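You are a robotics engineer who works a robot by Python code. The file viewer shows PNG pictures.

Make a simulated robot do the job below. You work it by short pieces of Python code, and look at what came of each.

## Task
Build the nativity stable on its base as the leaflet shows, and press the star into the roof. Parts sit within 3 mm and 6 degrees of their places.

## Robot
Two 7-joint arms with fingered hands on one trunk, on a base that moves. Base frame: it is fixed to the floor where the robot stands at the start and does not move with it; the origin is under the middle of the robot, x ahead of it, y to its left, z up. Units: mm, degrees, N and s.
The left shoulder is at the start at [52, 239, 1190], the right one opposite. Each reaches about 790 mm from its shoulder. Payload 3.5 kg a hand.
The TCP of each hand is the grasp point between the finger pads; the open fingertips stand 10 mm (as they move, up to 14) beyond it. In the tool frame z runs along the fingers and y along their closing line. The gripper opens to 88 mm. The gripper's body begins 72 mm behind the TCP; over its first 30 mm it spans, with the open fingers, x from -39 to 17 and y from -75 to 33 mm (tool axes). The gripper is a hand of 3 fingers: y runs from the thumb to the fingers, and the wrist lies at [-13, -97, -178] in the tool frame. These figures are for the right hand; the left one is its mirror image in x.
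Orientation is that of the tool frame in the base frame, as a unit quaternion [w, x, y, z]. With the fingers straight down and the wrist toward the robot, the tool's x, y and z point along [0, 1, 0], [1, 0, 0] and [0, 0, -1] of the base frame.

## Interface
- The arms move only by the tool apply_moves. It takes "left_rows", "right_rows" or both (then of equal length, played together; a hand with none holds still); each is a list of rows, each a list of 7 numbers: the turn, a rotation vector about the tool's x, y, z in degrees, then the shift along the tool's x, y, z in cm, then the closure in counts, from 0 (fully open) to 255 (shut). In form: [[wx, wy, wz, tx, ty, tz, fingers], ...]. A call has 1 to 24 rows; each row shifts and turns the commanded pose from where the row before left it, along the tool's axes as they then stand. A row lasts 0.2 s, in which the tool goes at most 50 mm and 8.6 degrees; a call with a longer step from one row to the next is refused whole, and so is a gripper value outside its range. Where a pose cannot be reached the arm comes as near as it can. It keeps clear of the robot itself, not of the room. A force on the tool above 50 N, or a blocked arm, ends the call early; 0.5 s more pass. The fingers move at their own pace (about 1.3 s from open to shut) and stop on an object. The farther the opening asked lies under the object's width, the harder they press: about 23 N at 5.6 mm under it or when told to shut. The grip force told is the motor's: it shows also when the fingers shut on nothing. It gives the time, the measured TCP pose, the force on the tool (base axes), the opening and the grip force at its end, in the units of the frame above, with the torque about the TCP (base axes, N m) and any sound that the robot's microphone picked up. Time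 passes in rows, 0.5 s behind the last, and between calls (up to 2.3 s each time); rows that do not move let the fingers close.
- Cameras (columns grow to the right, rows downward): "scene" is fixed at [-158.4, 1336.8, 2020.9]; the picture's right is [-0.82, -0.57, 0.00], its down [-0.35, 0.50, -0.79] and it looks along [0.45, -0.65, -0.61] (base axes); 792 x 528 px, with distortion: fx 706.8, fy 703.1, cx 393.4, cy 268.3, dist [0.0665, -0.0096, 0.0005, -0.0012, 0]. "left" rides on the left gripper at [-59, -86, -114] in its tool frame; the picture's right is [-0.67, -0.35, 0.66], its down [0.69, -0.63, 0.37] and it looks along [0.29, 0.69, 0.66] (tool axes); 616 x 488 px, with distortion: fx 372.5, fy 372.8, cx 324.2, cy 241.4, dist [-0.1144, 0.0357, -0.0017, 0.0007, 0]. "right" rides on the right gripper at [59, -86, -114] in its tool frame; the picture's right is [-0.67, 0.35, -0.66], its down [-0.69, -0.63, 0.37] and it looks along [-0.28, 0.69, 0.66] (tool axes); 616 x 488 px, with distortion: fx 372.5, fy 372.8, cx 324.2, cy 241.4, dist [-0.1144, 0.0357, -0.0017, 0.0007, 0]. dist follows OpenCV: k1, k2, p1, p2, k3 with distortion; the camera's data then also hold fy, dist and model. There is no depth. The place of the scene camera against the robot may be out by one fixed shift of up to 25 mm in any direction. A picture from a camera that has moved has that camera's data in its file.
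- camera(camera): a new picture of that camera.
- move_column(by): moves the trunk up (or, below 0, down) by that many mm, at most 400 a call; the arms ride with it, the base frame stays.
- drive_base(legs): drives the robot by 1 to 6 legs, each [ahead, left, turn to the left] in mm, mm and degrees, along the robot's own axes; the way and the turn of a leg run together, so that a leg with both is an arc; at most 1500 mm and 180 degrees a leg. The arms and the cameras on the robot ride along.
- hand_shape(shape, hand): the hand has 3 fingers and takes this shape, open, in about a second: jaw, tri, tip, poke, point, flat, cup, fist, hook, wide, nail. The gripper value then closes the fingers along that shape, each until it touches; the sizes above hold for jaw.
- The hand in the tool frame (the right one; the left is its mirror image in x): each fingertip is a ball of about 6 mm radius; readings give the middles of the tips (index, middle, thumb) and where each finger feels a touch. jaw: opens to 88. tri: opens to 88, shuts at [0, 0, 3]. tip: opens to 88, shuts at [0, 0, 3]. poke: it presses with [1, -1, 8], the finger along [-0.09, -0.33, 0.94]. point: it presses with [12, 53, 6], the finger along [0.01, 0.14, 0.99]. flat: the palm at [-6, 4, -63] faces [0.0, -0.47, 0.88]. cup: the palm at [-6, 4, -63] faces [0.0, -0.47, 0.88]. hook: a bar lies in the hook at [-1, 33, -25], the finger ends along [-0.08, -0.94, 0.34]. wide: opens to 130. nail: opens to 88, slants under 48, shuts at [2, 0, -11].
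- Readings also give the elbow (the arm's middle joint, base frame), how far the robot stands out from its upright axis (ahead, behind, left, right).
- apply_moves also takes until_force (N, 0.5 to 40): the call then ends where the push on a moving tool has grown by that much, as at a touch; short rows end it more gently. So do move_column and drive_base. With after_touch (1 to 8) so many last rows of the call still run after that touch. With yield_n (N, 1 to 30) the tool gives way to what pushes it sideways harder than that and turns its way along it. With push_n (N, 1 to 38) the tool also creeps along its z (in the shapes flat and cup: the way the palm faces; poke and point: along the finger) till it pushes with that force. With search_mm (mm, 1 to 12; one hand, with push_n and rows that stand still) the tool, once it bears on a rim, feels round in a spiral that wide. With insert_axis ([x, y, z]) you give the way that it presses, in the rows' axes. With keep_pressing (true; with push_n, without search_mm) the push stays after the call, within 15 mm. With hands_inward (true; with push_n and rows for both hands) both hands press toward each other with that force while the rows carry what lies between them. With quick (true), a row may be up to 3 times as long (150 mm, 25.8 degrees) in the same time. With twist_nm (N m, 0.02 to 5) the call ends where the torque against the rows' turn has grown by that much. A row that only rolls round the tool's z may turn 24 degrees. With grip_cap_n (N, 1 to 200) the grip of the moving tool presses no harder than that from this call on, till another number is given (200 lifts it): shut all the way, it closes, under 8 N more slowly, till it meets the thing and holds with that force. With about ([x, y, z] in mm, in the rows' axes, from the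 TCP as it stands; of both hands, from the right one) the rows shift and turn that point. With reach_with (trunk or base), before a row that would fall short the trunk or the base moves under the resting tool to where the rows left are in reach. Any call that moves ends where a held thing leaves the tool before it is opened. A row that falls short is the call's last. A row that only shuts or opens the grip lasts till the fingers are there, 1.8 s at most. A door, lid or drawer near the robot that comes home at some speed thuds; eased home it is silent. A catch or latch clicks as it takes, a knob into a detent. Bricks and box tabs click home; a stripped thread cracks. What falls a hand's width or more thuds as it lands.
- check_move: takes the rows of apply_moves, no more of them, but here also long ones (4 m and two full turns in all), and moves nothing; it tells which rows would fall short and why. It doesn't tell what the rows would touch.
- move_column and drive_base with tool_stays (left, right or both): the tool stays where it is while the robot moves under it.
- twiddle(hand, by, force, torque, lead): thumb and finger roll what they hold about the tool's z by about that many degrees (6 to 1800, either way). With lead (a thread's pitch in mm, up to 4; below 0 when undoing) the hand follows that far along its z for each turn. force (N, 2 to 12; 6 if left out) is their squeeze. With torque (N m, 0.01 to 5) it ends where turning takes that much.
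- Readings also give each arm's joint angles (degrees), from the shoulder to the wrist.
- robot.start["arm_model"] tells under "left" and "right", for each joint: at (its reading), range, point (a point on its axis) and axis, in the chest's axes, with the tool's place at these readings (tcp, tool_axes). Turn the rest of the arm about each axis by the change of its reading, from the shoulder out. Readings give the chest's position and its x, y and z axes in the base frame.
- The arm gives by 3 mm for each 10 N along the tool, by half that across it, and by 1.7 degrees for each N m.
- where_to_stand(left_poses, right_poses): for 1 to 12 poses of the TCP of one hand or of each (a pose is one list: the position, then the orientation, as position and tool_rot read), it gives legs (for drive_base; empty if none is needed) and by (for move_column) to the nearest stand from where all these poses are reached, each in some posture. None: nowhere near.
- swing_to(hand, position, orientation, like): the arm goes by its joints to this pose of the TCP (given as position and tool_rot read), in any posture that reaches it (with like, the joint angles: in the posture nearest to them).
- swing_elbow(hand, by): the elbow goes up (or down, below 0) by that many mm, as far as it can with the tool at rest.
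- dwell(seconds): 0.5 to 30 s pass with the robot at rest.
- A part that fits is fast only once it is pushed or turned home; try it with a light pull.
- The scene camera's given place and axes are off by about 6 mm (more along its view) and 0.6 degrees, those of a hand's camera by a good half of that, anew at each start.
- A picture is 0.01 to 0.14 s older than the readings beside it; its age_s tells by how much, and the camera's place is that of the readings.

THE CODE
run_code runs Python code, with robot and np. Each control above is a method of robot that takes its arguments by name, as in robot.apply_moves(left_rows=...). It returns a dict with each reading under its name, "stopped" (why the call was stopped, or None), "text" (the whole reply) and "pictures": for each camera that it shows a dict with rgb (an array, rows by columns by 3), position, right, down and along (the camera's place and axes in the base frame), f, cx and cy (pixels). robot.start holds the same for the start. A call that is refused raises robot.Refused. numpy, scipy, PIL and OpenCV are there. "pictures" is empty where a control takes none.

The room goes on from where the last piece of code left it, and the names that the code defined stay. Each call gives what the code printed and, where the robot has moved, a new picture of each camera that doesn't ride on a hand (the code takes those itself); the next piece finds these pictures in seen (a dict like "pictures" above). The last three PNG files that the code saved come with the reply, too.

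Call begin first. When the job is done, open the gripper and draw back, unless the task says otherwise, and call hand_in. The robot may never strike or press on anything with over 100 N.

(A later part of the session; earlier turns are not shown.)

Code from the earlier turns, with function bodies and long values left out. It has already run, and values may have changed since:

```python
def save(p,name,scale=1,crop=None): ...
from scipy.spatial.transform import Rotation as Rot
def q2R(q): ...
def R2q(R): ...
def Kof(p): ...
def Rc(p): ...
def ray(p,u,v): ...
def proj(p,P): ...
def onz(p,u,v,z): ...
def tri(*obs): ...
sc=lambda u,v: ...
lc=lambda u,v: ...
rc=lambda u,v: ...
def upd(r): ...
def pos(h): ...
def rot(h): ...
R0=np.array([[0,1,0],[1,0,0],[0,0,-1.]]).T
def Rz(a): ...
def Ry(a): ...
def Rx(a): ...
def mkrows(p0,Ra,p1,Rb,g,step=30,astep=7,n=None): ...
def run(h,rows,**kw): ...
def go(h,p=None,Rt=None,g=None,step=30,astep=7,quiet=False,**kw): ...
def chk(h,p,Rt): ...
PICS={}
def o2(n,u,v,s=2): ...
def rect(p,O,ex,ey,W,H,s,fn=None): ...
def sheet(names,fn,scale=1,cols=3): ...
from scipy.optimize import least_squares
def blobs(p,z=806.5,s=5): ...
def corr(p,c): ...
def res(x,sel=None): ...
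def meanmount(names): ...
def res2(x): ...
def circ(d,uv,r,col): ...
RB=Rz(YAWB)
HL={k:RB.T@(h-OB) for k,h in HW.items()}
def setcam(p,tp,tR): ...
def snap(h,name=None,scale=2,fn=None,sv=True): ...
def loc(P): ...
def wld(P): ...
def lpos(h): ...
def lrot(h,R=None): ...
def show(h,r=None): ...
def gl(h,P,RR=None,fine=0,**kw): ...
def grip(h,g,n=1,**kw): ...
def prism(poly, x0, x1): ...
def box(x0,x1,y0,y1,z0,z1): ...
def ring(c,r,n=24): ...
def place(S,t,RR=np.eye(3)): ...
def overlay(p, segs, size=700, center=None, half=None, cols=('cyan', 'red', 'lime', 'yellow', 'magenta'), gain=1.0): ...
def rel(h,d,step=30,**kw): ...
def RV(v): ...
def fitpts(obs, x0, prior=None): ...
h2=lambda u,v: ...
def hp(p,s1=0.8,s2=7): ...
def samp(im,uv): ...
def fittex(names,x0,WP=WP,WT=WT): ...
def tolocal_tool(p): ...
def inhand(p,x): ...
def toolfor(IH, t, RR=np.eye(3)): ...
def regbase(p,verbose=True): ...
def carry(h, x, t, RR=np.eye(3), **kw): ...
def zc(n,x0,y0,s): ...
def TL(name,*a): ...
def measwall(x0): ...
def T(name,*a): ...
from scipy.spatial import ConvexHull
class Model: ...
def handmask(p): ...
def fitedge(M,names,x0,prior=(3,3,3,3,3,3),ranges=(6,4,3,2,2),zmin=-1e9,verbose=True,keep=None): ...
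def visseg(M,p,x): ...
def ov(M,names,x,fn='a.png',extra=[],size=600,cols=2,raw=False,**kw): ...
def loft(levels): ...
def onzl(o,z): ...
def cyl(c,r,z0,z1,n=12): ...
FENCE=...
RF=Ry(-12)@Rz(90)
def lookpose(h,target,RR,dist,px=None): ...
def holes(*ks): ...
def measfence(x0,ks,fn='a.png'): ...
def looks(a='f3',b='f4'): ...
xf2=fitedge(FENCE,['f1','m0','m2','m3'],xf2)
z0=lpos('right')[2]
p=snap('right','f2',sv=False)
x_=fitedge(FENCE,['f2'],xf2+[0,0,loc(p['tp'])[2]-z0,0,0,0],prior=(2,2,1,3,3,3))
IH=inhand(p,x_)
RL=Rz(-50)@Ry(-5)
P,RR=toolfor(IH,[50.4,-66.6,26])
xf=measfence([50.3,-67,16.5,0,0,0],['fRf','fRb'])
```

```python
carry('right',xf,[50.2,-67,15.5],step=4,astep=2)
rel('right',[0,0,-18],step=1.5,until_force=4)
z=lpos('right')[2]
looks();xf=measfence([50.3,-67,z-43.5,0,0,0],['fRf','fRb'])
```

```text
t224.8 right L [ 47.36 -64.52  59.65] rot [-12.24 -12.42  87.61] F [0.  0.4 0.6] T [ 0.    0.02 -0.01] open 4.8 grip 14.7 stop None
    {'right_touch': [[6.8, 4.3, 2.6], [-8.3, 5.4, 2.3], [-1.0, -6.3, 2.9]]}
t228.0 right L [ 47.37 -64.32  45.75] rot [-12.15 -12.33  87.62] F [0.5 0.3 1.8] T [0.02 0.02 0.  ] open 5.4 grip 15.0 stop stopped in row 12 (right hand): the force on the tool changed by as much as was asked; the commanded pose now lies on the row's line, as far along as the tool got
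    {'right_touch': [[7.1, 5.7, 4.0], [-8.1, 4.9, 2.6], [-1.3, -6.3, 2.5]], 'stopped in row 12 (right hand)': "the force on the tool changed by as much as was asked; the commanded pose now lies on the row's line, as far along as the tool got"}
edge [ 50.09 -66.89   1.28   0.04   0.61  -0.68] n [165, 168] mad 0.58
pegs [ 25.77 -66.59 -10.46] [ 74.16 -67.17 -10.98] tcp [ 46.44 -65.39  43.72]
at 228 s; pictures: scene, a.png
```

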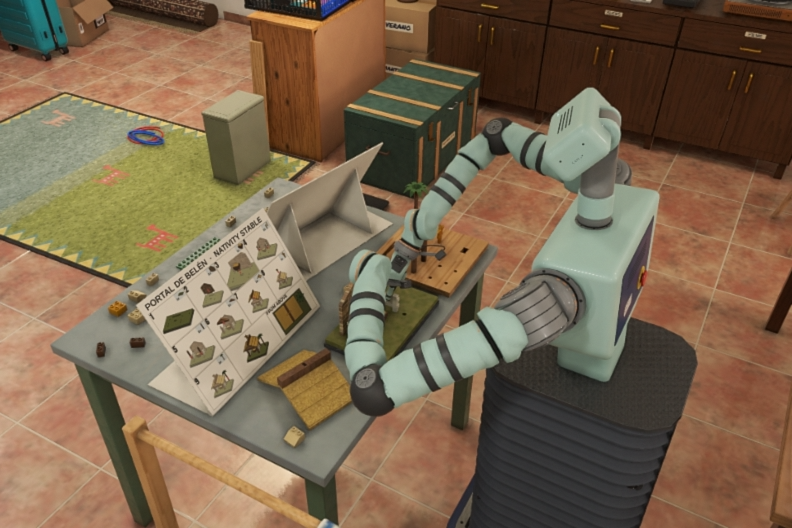

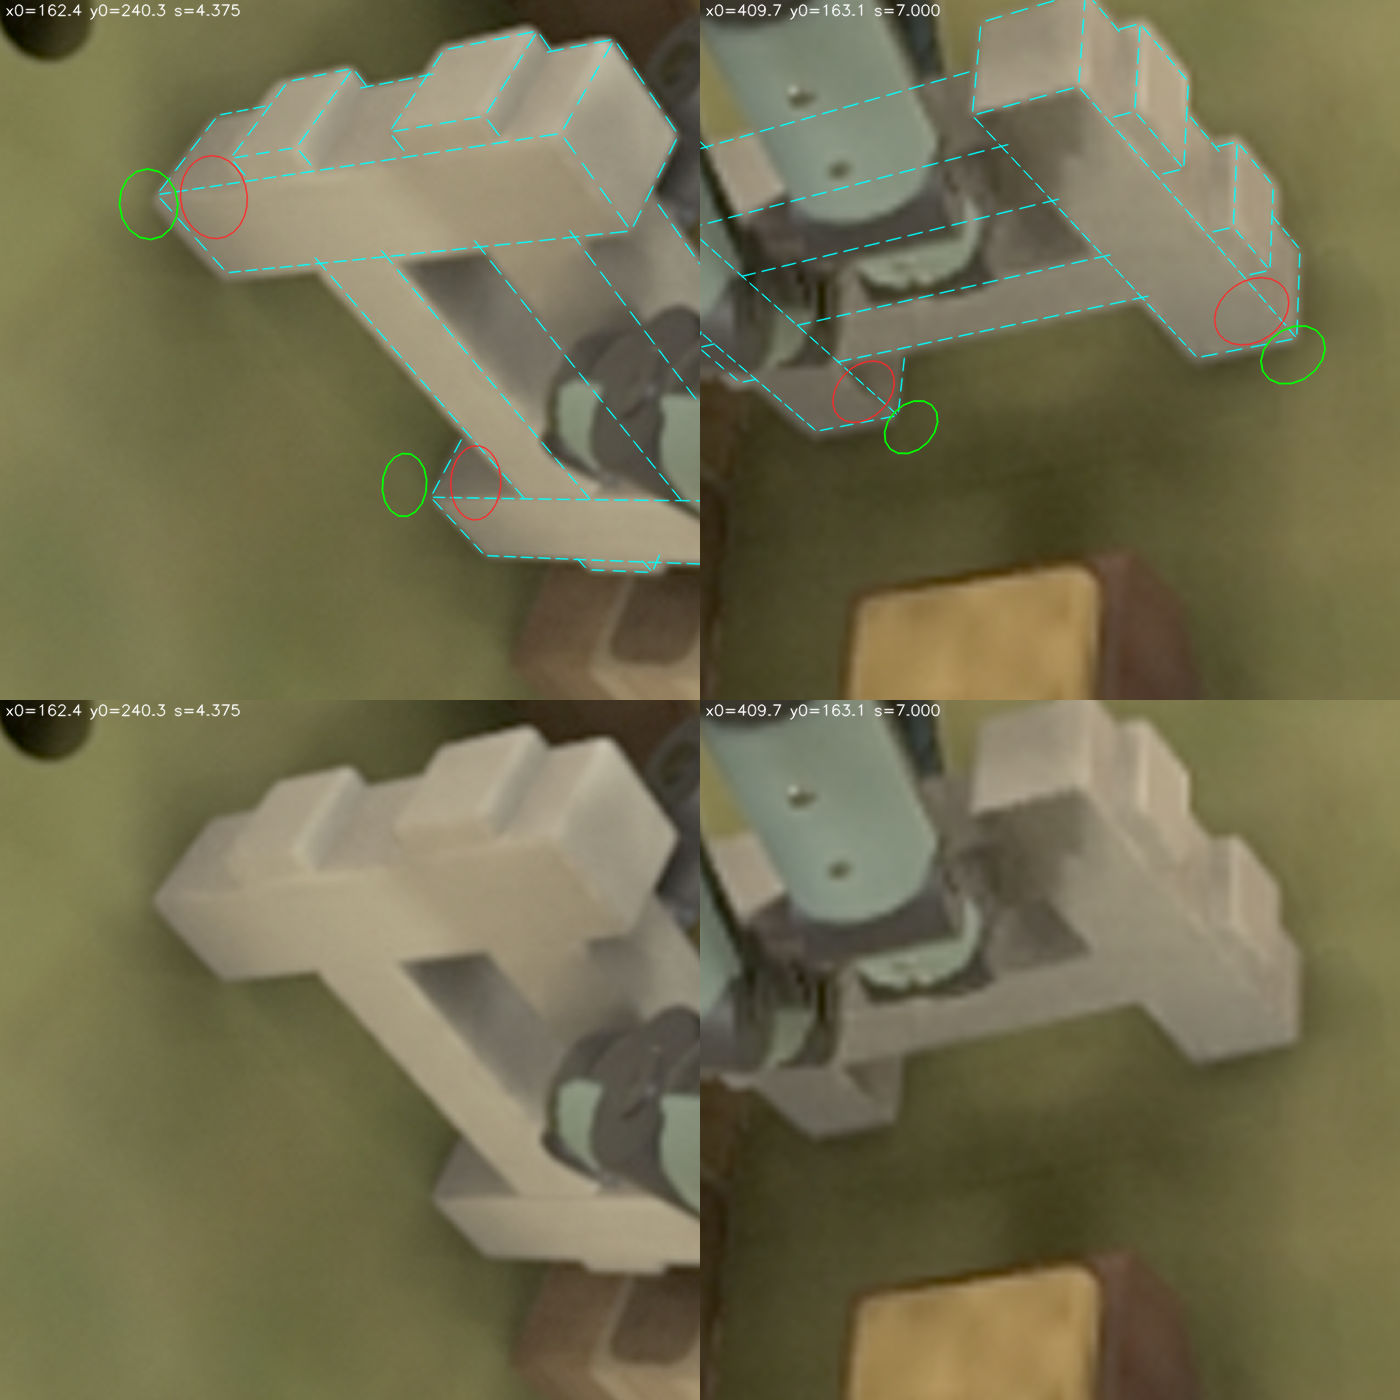

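```python
rel('right',[0,0,-7],step=1,until_force=10)
grip('right',175,3)
rel('right',[-6,0,30],step=8,until_force=5)
rel('right',[-25,0,45],step=15)
looks();xf=measfence(xf,['fRf','fRb'])
RL=Rz(-60)@Ry(-10)
gl('left',[0,110,170],Rz(-55)@Ry(-5))
gl('right',[0,-170,150],Rz(45),g=140)
gl('right',[30,-260,135],Rz(0))
gl('right',[62.7,-239.5,118],fine=1)
snap('right','p0')
class Rev:
    def __init__(s,cyls):
        s.c=cyls;s.H=[ConvexHull(cyl([0,0],r-0.15,z0,z1,24).reshape(-1,3)).equations for r,z0,z1 in cyls]
    def vis(s,cam):
        P=[];D=[];ph=np.arctan2(cam[1],cam[0]);dd=np.hypot(cam[0],cam[1])
        for r,z0,z1 in s.c:
            for sg in(-1,1):
                a=ph+sg*np.arccos(r/dd)
                for z in np.arange(z0+1.2,z1,2.5): P.append([r*np.cos(a),r*np.sin(a),z]);D.append([0,0,1])
            for z in(z0,z1):
                for a in np.linspace(0,2*np.pi,int(2*np.pi*r/2),endpoint=False): P.append([r*np.cos(a),r*np.sin(a),z]);D.append([-np.sin(a),np.cos(a),0])
        s.P=np.array(P,float);s.D=np.array(D,float);return Model.vis(s,cam)
POST=Rev([(8.5,0,85),(4.9,85,96)])
xp1=fitedge(POST,['p0','t0','t1','t2'],[62.7,-239.5,-5.6,0,0,0],prior=(2,2,2,2,2,.01))
ov(POST,['p0','t0','t1','t2'],xp1,gain=1.3)
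```

```text
t230.1 right L [ 47.3  -64.02  45.35] rot [-12.15 -12.33  87.62] F [-0.8  0.4  2.8] T [ 0.02 -0.02  0.02] open 6.2 grip 15.1 stop stopped in row 7 (right hand): the force on the tool changed by as much as was asked; the commanded pose now lies on the row's line, as far along as the tool got
    {'right_touch': [[7.2, 4.3, 2.8], [-7.4, 5.4, 3.1], [-0.7, -5.9, 1.8]], 'stopped in row 7 (right hand)': "the force on the tool changed by as much as was asked; the commanded pose now lies on the row's line, as far along as the tool got"}
t231.8 right L [ 47.28 -64.22  43.85] rot [-12.15 -12.33  87.62] F [ 0.8 -0.1  0.4] T [ 0.02 -0.03  0.04] open 27.6 grip 0.1 stop None
    {'left_mean force': [-0.13, 0.18, -0.07], 'right_mean force': [-0.04, -0.14, 1.03]}
    tips [[7.6, 20.3, 3.4], [-7.0, 20.5, 2.7], [0.7, -21.1, 1.1]]
t233.4 right L [ 42.16 -65.37  73.55] rot [-12.24 -12.42  87.61] F [-0.9  0.1  0.4] T [-0.01  0.01 -0.03] open 27.6 grip 0.1 stop None
t234.6 right L [ 14.84 -64.47 117.45] rot [-12.24 -12.42  87.61] F [0.1 0.3 0.5] T [0.   0.01 0.02] open 27.6 grip 0.1 stop None
edge [ 50.63 -67.02   1.46  -0.24  -0.    -0.72] n [211, 218] mad 0.54
pegs [ 26.43 -66.77 -10.54] [ 74.83 -67.38 -10.54] tcp [ 14.95 -65.63 116.84]
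t235.8 left L [ -0.81 111.47 168.75] rot [ -2.48  -4.7  -54.92] F [ 0.2  0.4 -0.5] T [ 0.    0.   -0.01] open 87.7 grip 0.1 stop None
t237.7 right L [   0.14 -171.1   149.85] rot [ 0.08 -0.09 44.99] F [ 0.  -1.1 -0.7] T [-0.04  0.   -0.02] open 38.3 grip 0.0 stop None
t239.4 right L [  30.93 -259.33  137.25] rot [ 0.01  0.16 -0.24] F [-0.6 -0.   0.7] T [-0.01 -0.01  0.01] open 38.3 grip 0.0 stop None
t240.9 right L [  63.91 -239.25  117.95] rot [ 0.01  0.16 -0.24] F [0.1 0.4 0.9] T [ 0.01 -0.01 -0.02] open 38.3 grip 0.2 stop None
edge [  64.23 -239.27   -3.74    0.09   -0.52   -0.  ] n [117, 125, 116, 108] mad 0.55
at 241 s; pictures: scene, p0.png, a.png
```

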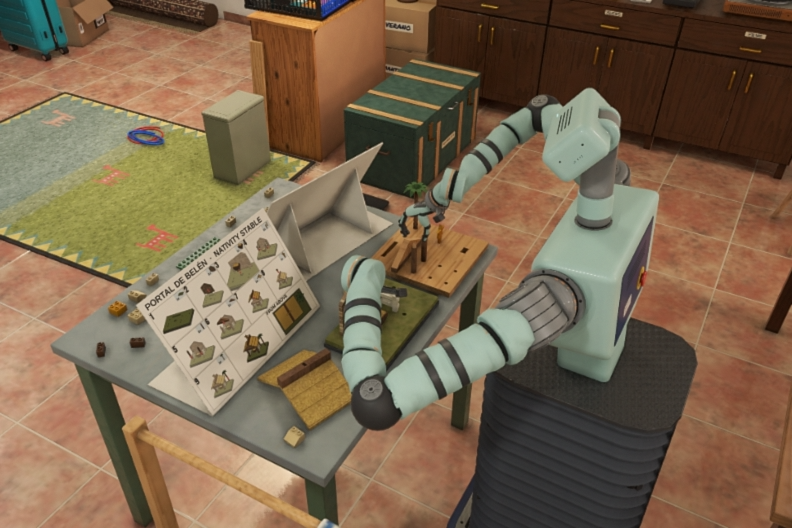

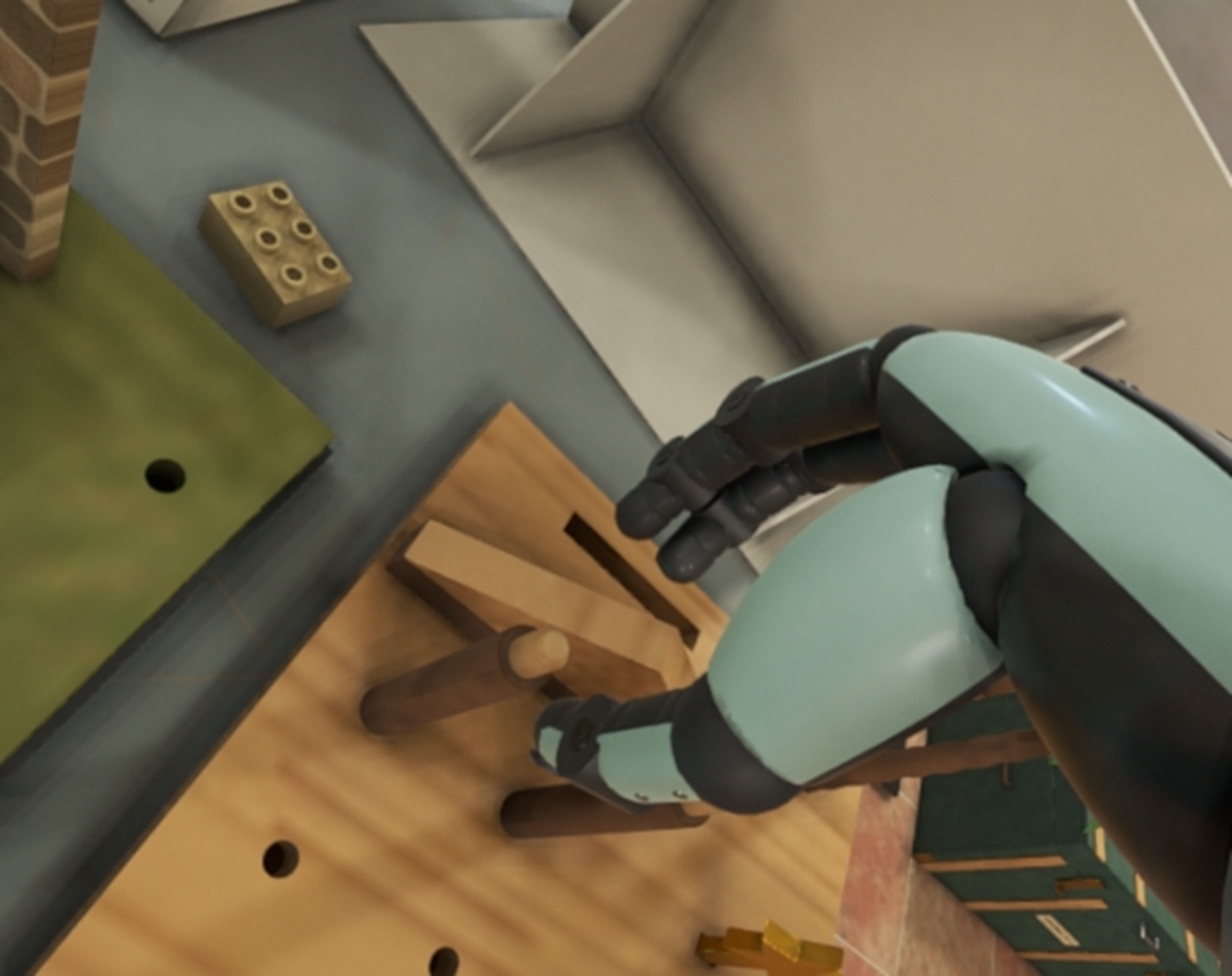

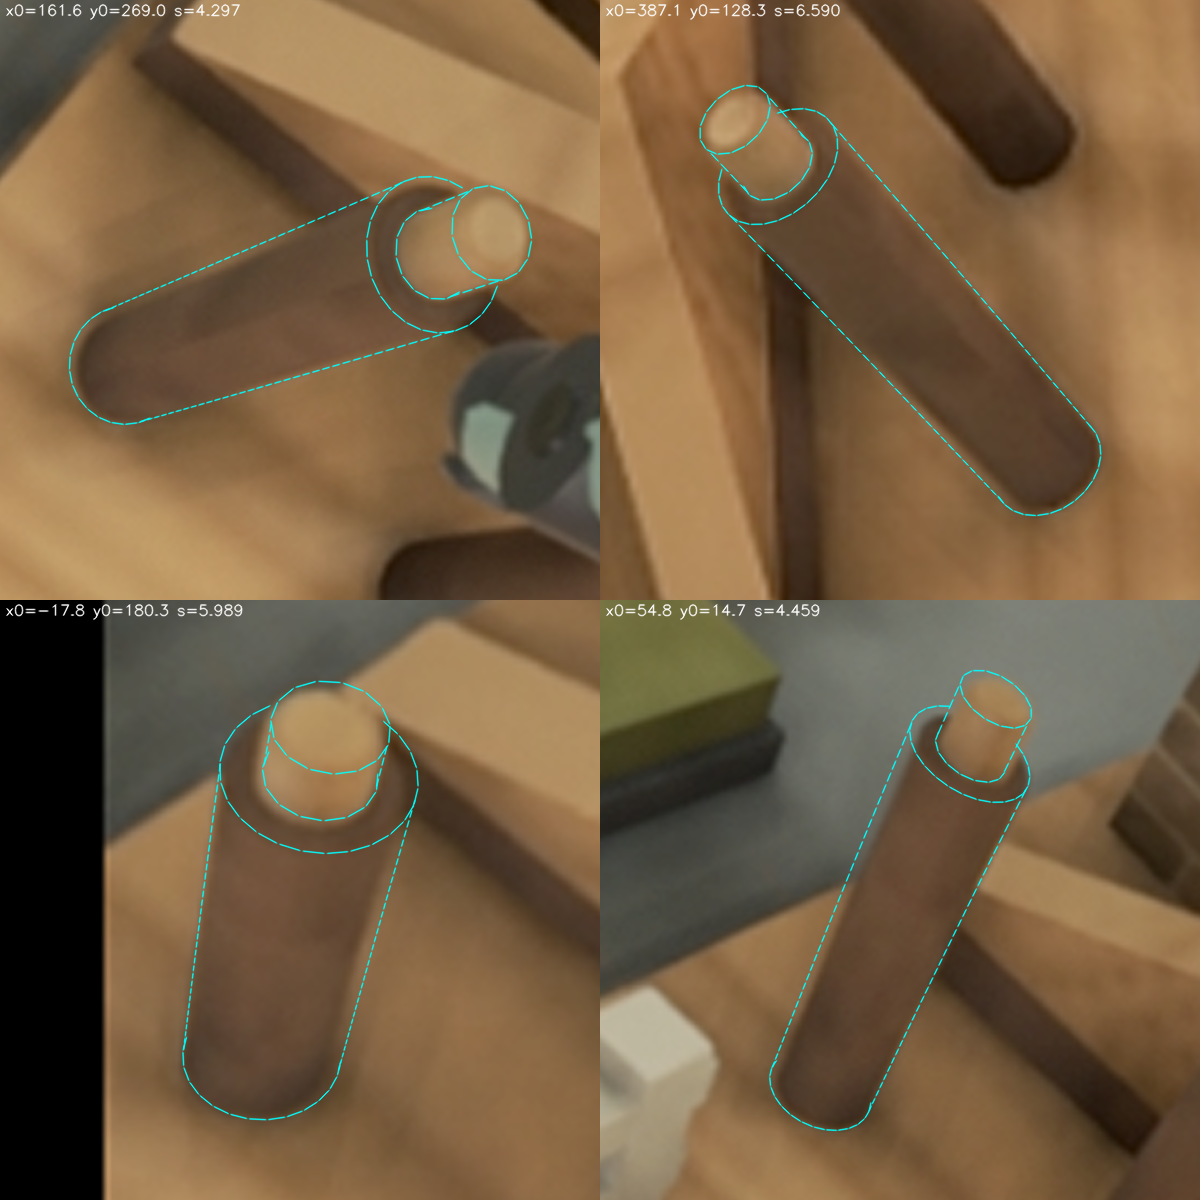

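```python
POST=Rev([(7.8,0,84.5),(4.85,84.5,95)])
xp1=fitedge(POST,['p0','t0','t1','t2'],xp1,prior=(2,2,2,2,2,.01))
xp2=fitedge(POST,['m0','t0','t1','t2','f1'],xp1+[0,-60,0,0,0,0],prior=(2,2,2,2,2,.01))
def pickpost(xp):
    c=xp[:3]+RV(xp[3:])@[0,0,67]
    gl('right',[c[0]-1,c[1],100],g=150,fine=1)
    gl('right',[c[0]-1,c[1],66],until_force=4)
    grip('right',200,2)
    grip('right',255,3,grip_cap_n=15)
    z0=lpos('right')[2]
    rel('right',[0,0,18],step=3,until_force=8)
    rel('right',[0,0,25],step=10)
    p=snap('right','p1')
    x_=fitedge(POST,['p1'],xp+[0,0,loc(p['tp'])[2]-z0,0,0,0],prior=(2,2,.5,2,2,.01))
    ov(POST,['p1'],x_,gain=1.2,raw=True)
    return inhand(p,x_)
IH=pickpost(xp1);print(IH[0],np.degrees(Rot.from_matrix(R0@IH[1]).as_rotvec()))
```

```text
edge [  63.95 -239.83   -4.04   -0.07   -0.16   -0.  ] n [114, 123, 121, 119] mad 0.29
edge [  63.81 -299.67   -4.01   -0.12   -0.01   -0.  ] n [110, 126, 118, 108, 53] mad 0.41
t242.2 right L [  64.51 -240.4   101.75] rot [ 0.24 -0.09  0.08] F [-0.2 -0.2  0.7] T [-0.02 -0.02 -0.03] open 36.0 grip 0.0 stop None
t244.1 right L [  63.16 -238.68   65.05] rot [-0.25 -0.23  0.08] F [-0.3 -0.7 -0.5] T [-0.02 -0.03  0.01] open 36.0 grip 0.0 stop None
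t245.6 right L [  63.25 -238.79   65.15] rot [-0.25 -0.23  0.08] F [-0.3  0.3  1.2] T [-0.   -0.01 -0.02] open 19.5 grip 0.1 stop None
    {'left_mean force': [-0.1, -0.07, 0.29], 'right_mean force': [-0.28, -0.04, 0.15]}
    tips [[6.6, 14.8, 3.2], [-5.9, 16.4, 3.0], [0.3, -15.5, 3.5]]
t247.2 right L [  63.25 -238.79   65.15] rot [-0.25 -0.23  0.08] F [-0.2 -0.1  0.1] T [-0.01 -0.02 -0.01] open 7.3 grip 11.0 stop None
    {'left_mean force': [-0.04, 0.25, -0.06], 'right_mean force': [-0.04, 0.01, 0.16], 'right_touch': [[5.1, 7.9, 3.6], [-5.7, 9.3, 3.9], [-1.4, -6.7, 1.5]]}
    tips [[8.6, 10.0, 4.0], [-8.9, 10.2, 4.3], [0.0, -9.3, 2.5]]
t248.8 right L [  63.32 -240.3    83.25] rot [-0.25 -0.23  0.08] F [-0.3  0.   0.2] T [ 0.    0.01 -0.01] open 6.7 grip 11.3 stop None
    {'right_touch': [[5.5, 6.4, 5.1], [-4.9, 9.1, 4.4], [-0.8, -6.1, 1.7]]}
t249.9 right L [  62.24 -238.9   108.65] rot [-0.32  0.18  0.08] F [ 0.3 -1.2  0.4] T [ 0.    0.03 -0.02] open 6.8 grip 10.8 stop None
    {'right_touch': [[5.4, 7.0, 3.7], [-5.1, 8.3, 3.9], [0.2, -5.5, 2.1]]}
edge [  60.18 -239.22   39.57    0.53    2.32   -0.  ] n [88] mad 0.24
[-0.18 -1.96 69.09] [ 0.89  2.1  -0.06]
at 250 s; pictures: scene, p1.png, a.png
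```

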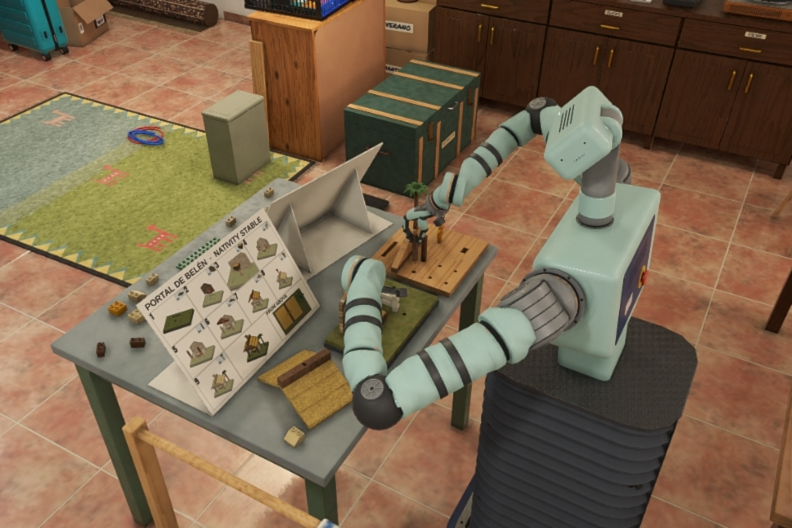

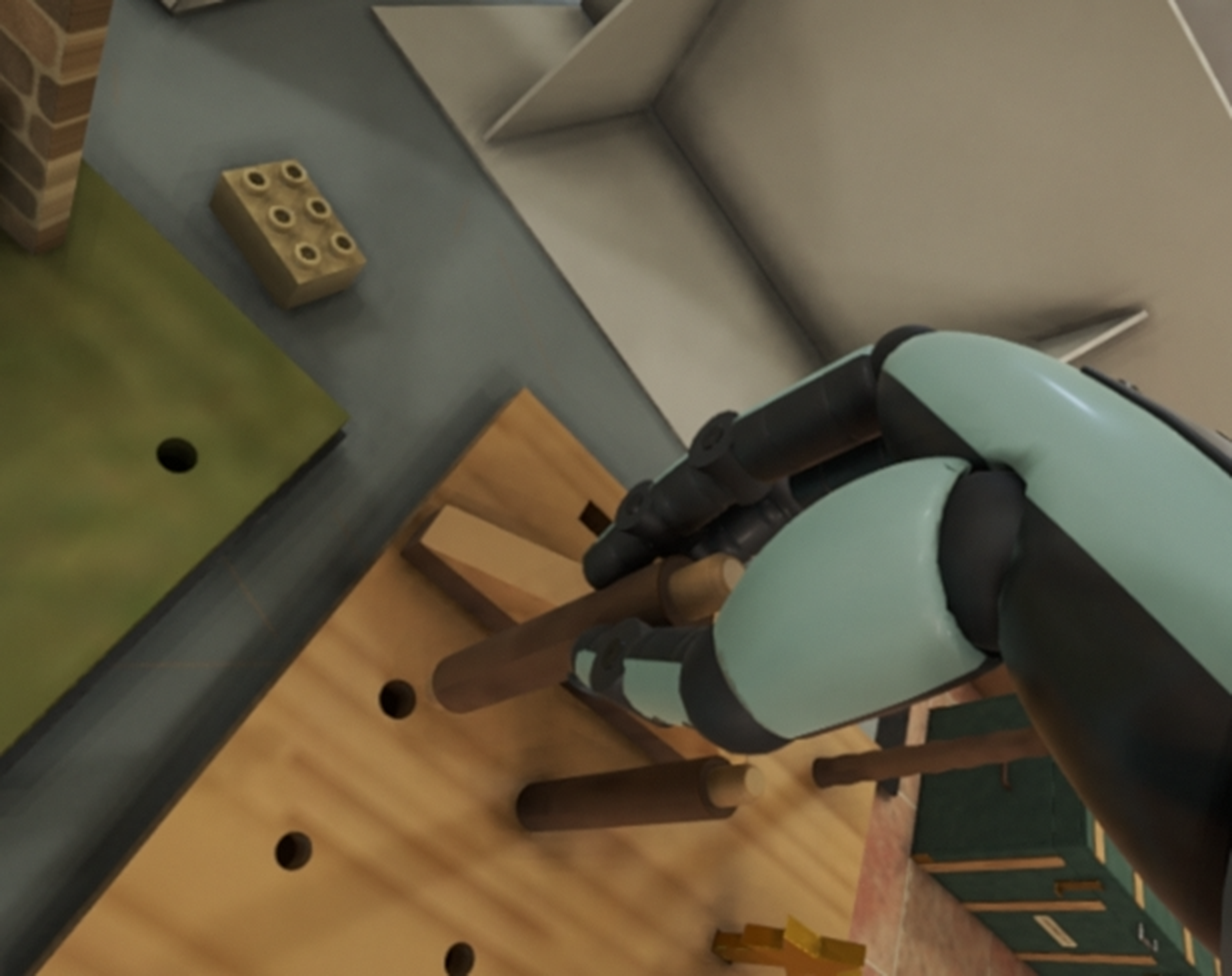

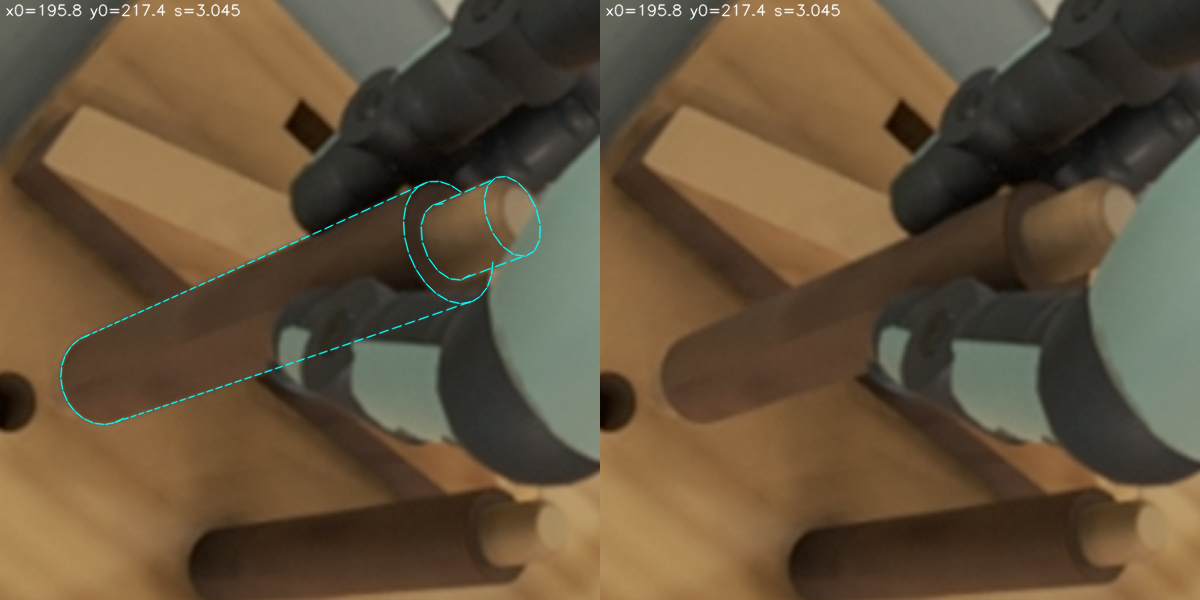

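```python
RL=Rz(-80)@Ry(-15)
P=lookpose('left',[0,66,30],RL,300,px=(440,230))
chk('left',wld(P),RB@RL@R0)
gl('left',[0,200,170],Rz(-65)@Ry(-10))
gl('left',P,RL)
rel('right',[0,0,40],step=20)
gl('right',[-25,-160,150],Rz(25),step=25)
gl('right',[-25,66,140],Rz(45),step=25)
P,RR=toolfor(IH,[-10,66.6,30],Rz(45));print(P)
gl('right',P,RR,step=15)
gl('right',P+[10,0,-3],RR,until_force=3)
snap('right','f3');snap('left','f4');regbase('f3');regbase('f4');
PEG=ring([0,0,-11],4.9)
def measpost(x0,k,M=None,fn='a.png',hs=(90,60)):
    M=M or POST
    x=fitedge(M,['f3','f4'],[*x0[:5],0],prior=(3,3,3,3,3,.01))
    print('peg',x[:3]+RV(x[3:])@[0,0,-11],'tcp',loc(PICS['f3']['tp']))
    c=[x[0],x[1],max(x[2]+15,0)]
    sheet([overlay(n,[visseg(M,n,x),holes(k),place(PEG,x[:3],RV(x[3:]))],center=c,half=hh,gain=1.5,cols=cc) for cc in (('cyan','red','lime'),()) for n,hh in zip(('f3','f4'),hs)],fn,1,2)
    return x
xp=measpost([0,66.6,26,0,0,0],'pL')
```

```text
cam [-55.06 290.49 221.24] tcp [ 24.19 188.7  134.24] dir [ 0.18 -0.75 -0.64]
every row is in reach
left fingertips at the last pose, as now bent (base frame): [[570.0, 412.0, 951.0], [584.0, 414.0, 950.0], [550.0, 506.0, 926.0]]
t251.6 left L [  0.71 200.68 172.45] rot [ -5.69  -8.66 -64.61] F [ 0.2 -0.  -0.3] T [ 0.01 -0.01 -0.05] open 87.7 grip 0.1 stop None
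    {'right_touch': [[4.5, 7.1, 4.2], [-6.5, 7.4, 4.6], [-0.2, -6.2, 1.6]]}
t252.6 left L [ 23.54 186.33 133.65] rot [-10.45 -12.79 -79.57] F [ 0.2 -0.  -0.6] T [ 0.02 -0.01  0.01] open 87.7 grip 0.0 stop None
    {'right_touch': [[4.5, 6.6, 2.9], [-5.7, 8.1, 3.8], [-1.0, -6.2, 1.6]]}
t253.5 right L [  62.24 -238.9   148.25] rot [-0.48  0.18  0.08] F [-0.2  0.5  0. ] T [-0.01  0.01  0.02] open 7.7 grip 9.7 stop None
    {'right_touch': [[4.2, 8.5, 2.5], [-5.9, 7.8, 4.2], [-0.1, -5.8, 0.8]]}
t255.1 right L [ -24.03 -156.02  150.25] rot [ 0.24 -0.09 24.97] F [-0.3  0.3 -0.6] T [-0.02  0.04  0.  ] open 8.0 grip 10.2 stop None
    {'right_touch': [[4.0, 6.0, 2.9], [-6.0, 8.9, 3.4], [-0.6, -6.3, 2.7]]}
t258.0 right L [-24.23  63.14 137.65] rot [-0.25  0.09 44.84] F [0.3 0.4 0.2] T [ 0.02  0.03 -0.03] open 6.9 grip 11.0 stop None
    {'right_touch': [[5.5, 6.0, 3.0], [-5.6, 8.1, 3.8], [-0.9, -6.8, 3.5]]}
[-11.29  67.08  99.1 ]
t259.1 right L [-10.43  67.15 100.15] rot [ 0.14 -2.42 45.34] F [0.1 0.3 0.3] T [ 0.01 -0.01  0.  ] open 8.1 grip 10.7 stop None
    {'right_touch': [[4.8, 7.8, 2.7], [-4.3, 8.2, 3.6], [-1.4, -6.0, 2.9]]}
t259.9 right L [-1.75 66.58 97.35] rot [-0.1  -2.33 44.84] F [-0.9 -0.5 -0.9] T [ 0.03 -0.   -0.01] open 8.1 grip 10.9 stop None
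    {'right_touch': [[4.4, 7.2, 2.6], [-4.9, 8.2, 2.5], [-1.9, -6.0, 2.1]]}
no holes
holes [('pR', [-0.3, -3.6])]
  reg shift [ 0.36  0.64 -0.87  0.15 -0.02  0.04]
edge [ 0.75 66.9  25.74  0.88 -0.19 -0.  ] n [89, 93] mad 0.28
peg [ 0.78 67.07 14.75] tcp [-1.99 66.99 96.07]
at 260 s; pictures: scene, f3.png, f4.png, a.png
```

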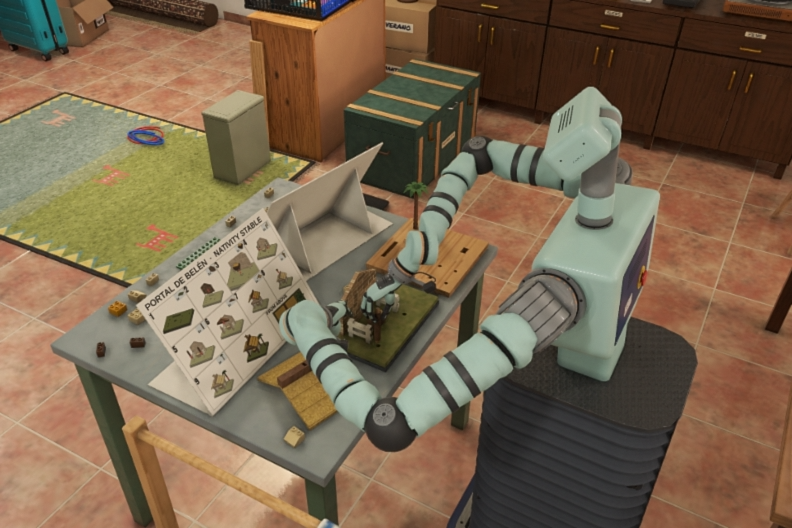

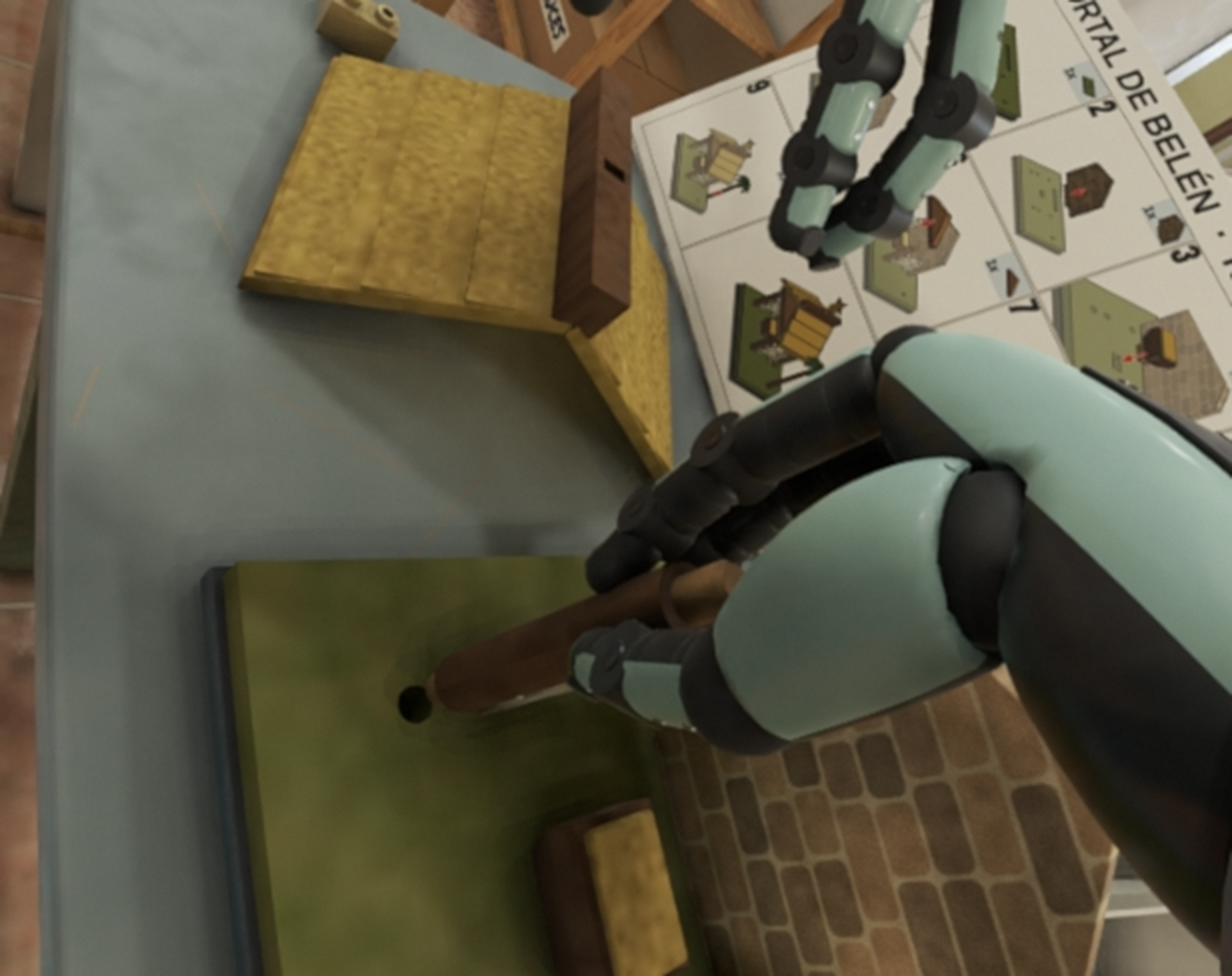

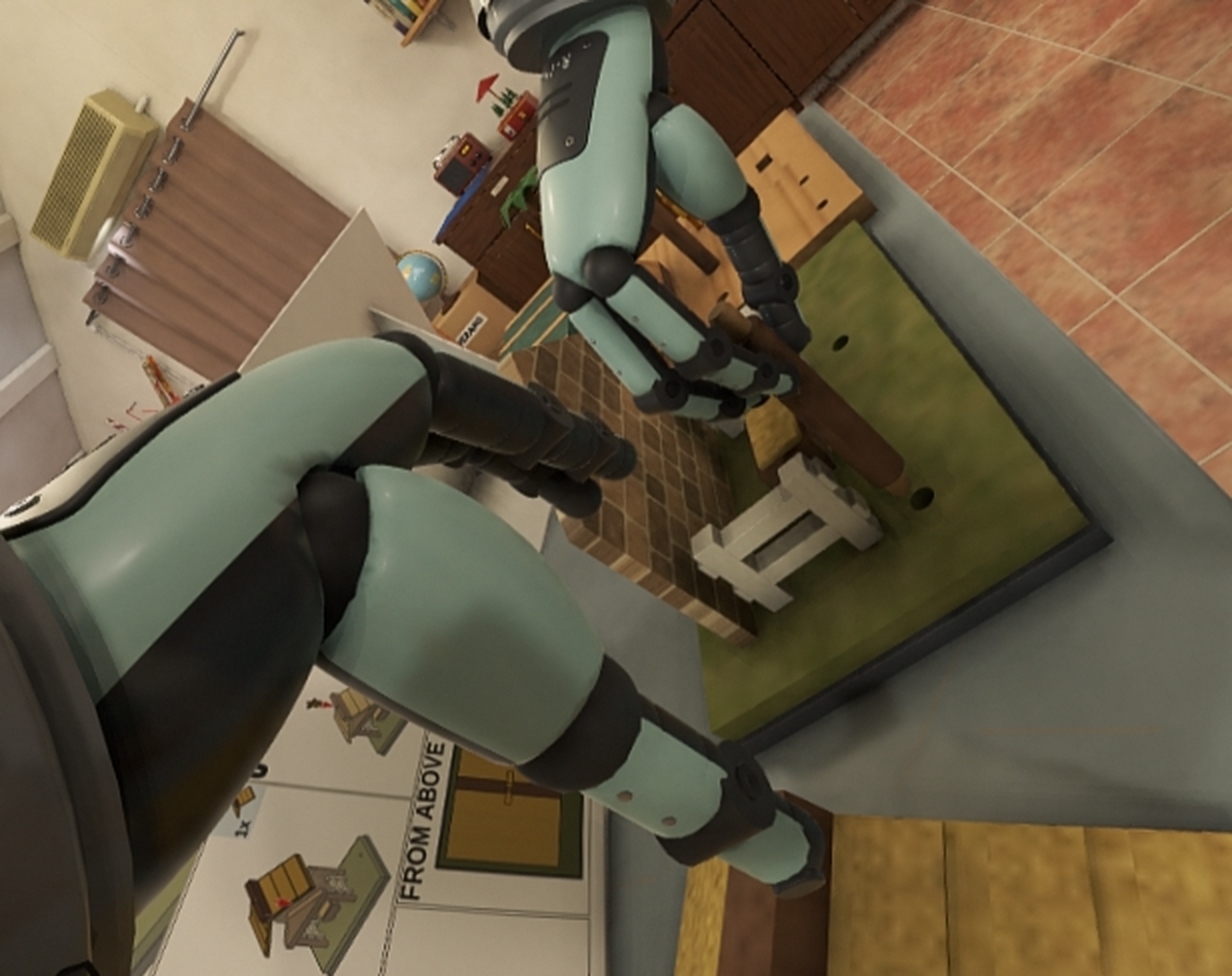

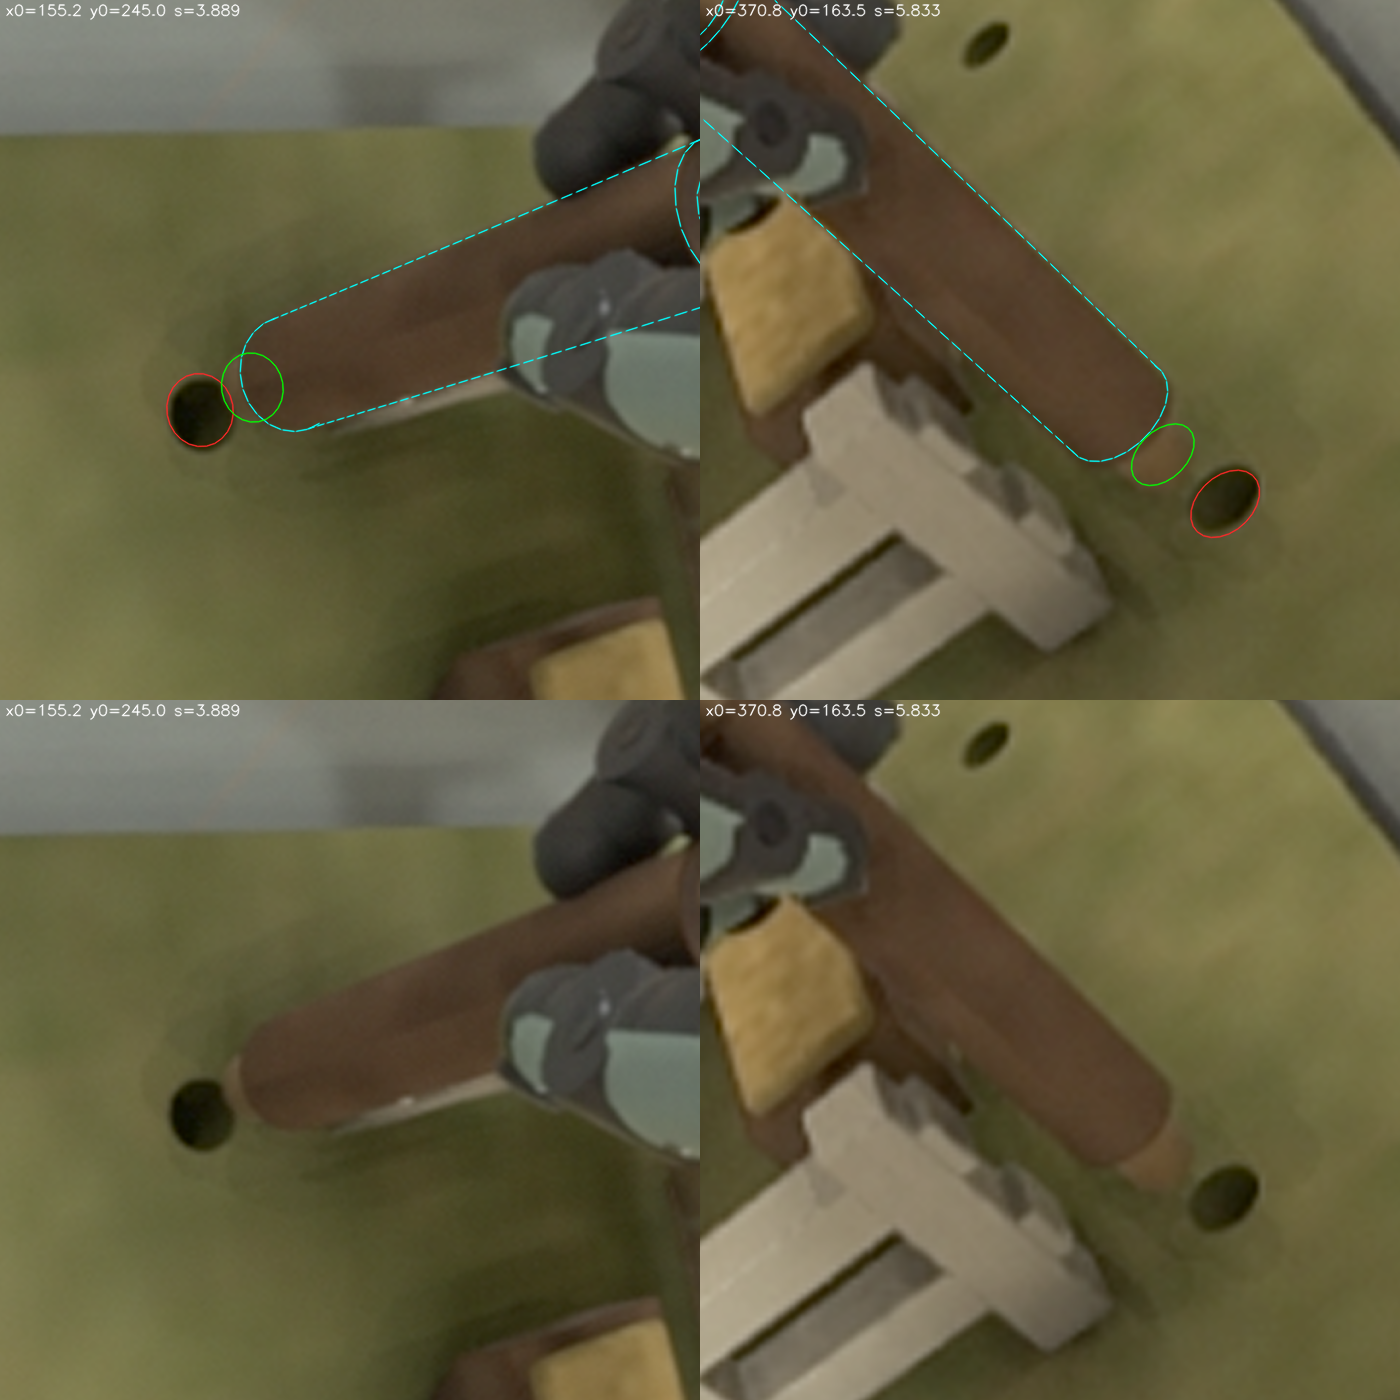

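```python
def reghole(p,k,verbose=True,c0=None):
    if isinstance(p,str): p=PICS[p]
    r0=4.22 if k[0]=='f' else 5.4;c=np.zeros(2);a=np.linspace(0,2*np.pi,72,endpoint=False);rs=np.arange(r0-3.5,r0+4,.1)
    rgb=p['rgb'].astype(float);pts=[]
    for it in range(3):
        Q=HL[k][:2]+c+rs[None,:,None]*np.stack([np.cos(a),np.sin(a)],1)[:,None]
        uv=proj(p,wld(np.c_[Q.reshape(-1,2),np.zeros(Q.size//2)]))
        V=np.stack([samp(rgb[...,ch],uv).reshape(len(a),-1) for ch in range(3)],-1);pts=[]
        for i in range(len(a)):
            o=V[i,-10:].mean(0);g=V[i,:,1]
            if not(o[1]>o[2]*1.35 and o[1]>o[0]*.9): continue
            dk=np.nonzero((g<o[1]*.6)&(V[i,:,0]<V[i,:,1]*1.25+3))[0]
            if not len(dk): continue
            j=dk[-1];lo=g[max(0,j-15):j+1].min();th=(lo+o[1])/2
            jj=np.nonzero(g<th)[0][-1]
            if jj<len(rs)-5: pts.append(Q[i,jj]-HL[k][:2]+.05*np.array([np.cos(a[i]),np.sin(a[i])]))
        if len(pts)<12: print('hole not seen',k,len(pts));return None
        pts=np.array(pts);s=least_squares(lambda c_:np.r_[np.linalg.norm(pts-c_,axis=1)-r0,c_*.05],c,loss='cauchy',f_scale=.25);c=s.x
    if verbose: print('hole',k,c,len(pts),np.median(np.abs(s.fun)).round(2))
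    setcam(p,p['tp']-RB@[c[0],c[1],0],p['tR']);return c
def looks2(k):
    snap('right','f3',sv=False);snap('left','f4',sv=False);reghole('f3',k);reghole('f4',k)
looks2('pL');xp=measpost(xp,'pL')
carry('right',np.r_[xp[:5],0],[0,66.6,15.5],step=4,astep=2)
looks2('pL');xp=measpost([0,66.6,15.5,0,0,0],'pL')
```

```text
hole pL [ 0.17 -0.8 ] 58 0.05
hole pL [-0.55 -3.06] 49 0.05
edge [ 1.06 67.77 25.62  0.91 -0.32 -0.  ] n [91, 90] mad 0.27
peg [ 1.12 67.95 14.62] tcp [-2.16 67.79 96.07]
t261.0 right L [-2.38 66.24 86.75] rot [-0.59 -1.97 44.84] F [ 0.6  0.1 -0.2] T [-0.02  0.    0.  ] open 8.1 grip 10.4 stop None
    {'right_touch': [[5.4, 6.8, 2.6], [-5.7, 8.0, 3.1], [-0.9, -6.4, 1.3]]}
hole pL [ 1.47 -0.5 ] 41 0.06
hole pL [-0.61 -2.92] 27 0.06
edge [ 0.33 65.4  15.89  0.03 -0.29  0.  ] n [78, 88] mad 0.3
peg [ 0.38 65.41  4.89] tcp [-3.58 66.36 87.01]
at 261 s; pictures: scene, a.png
```

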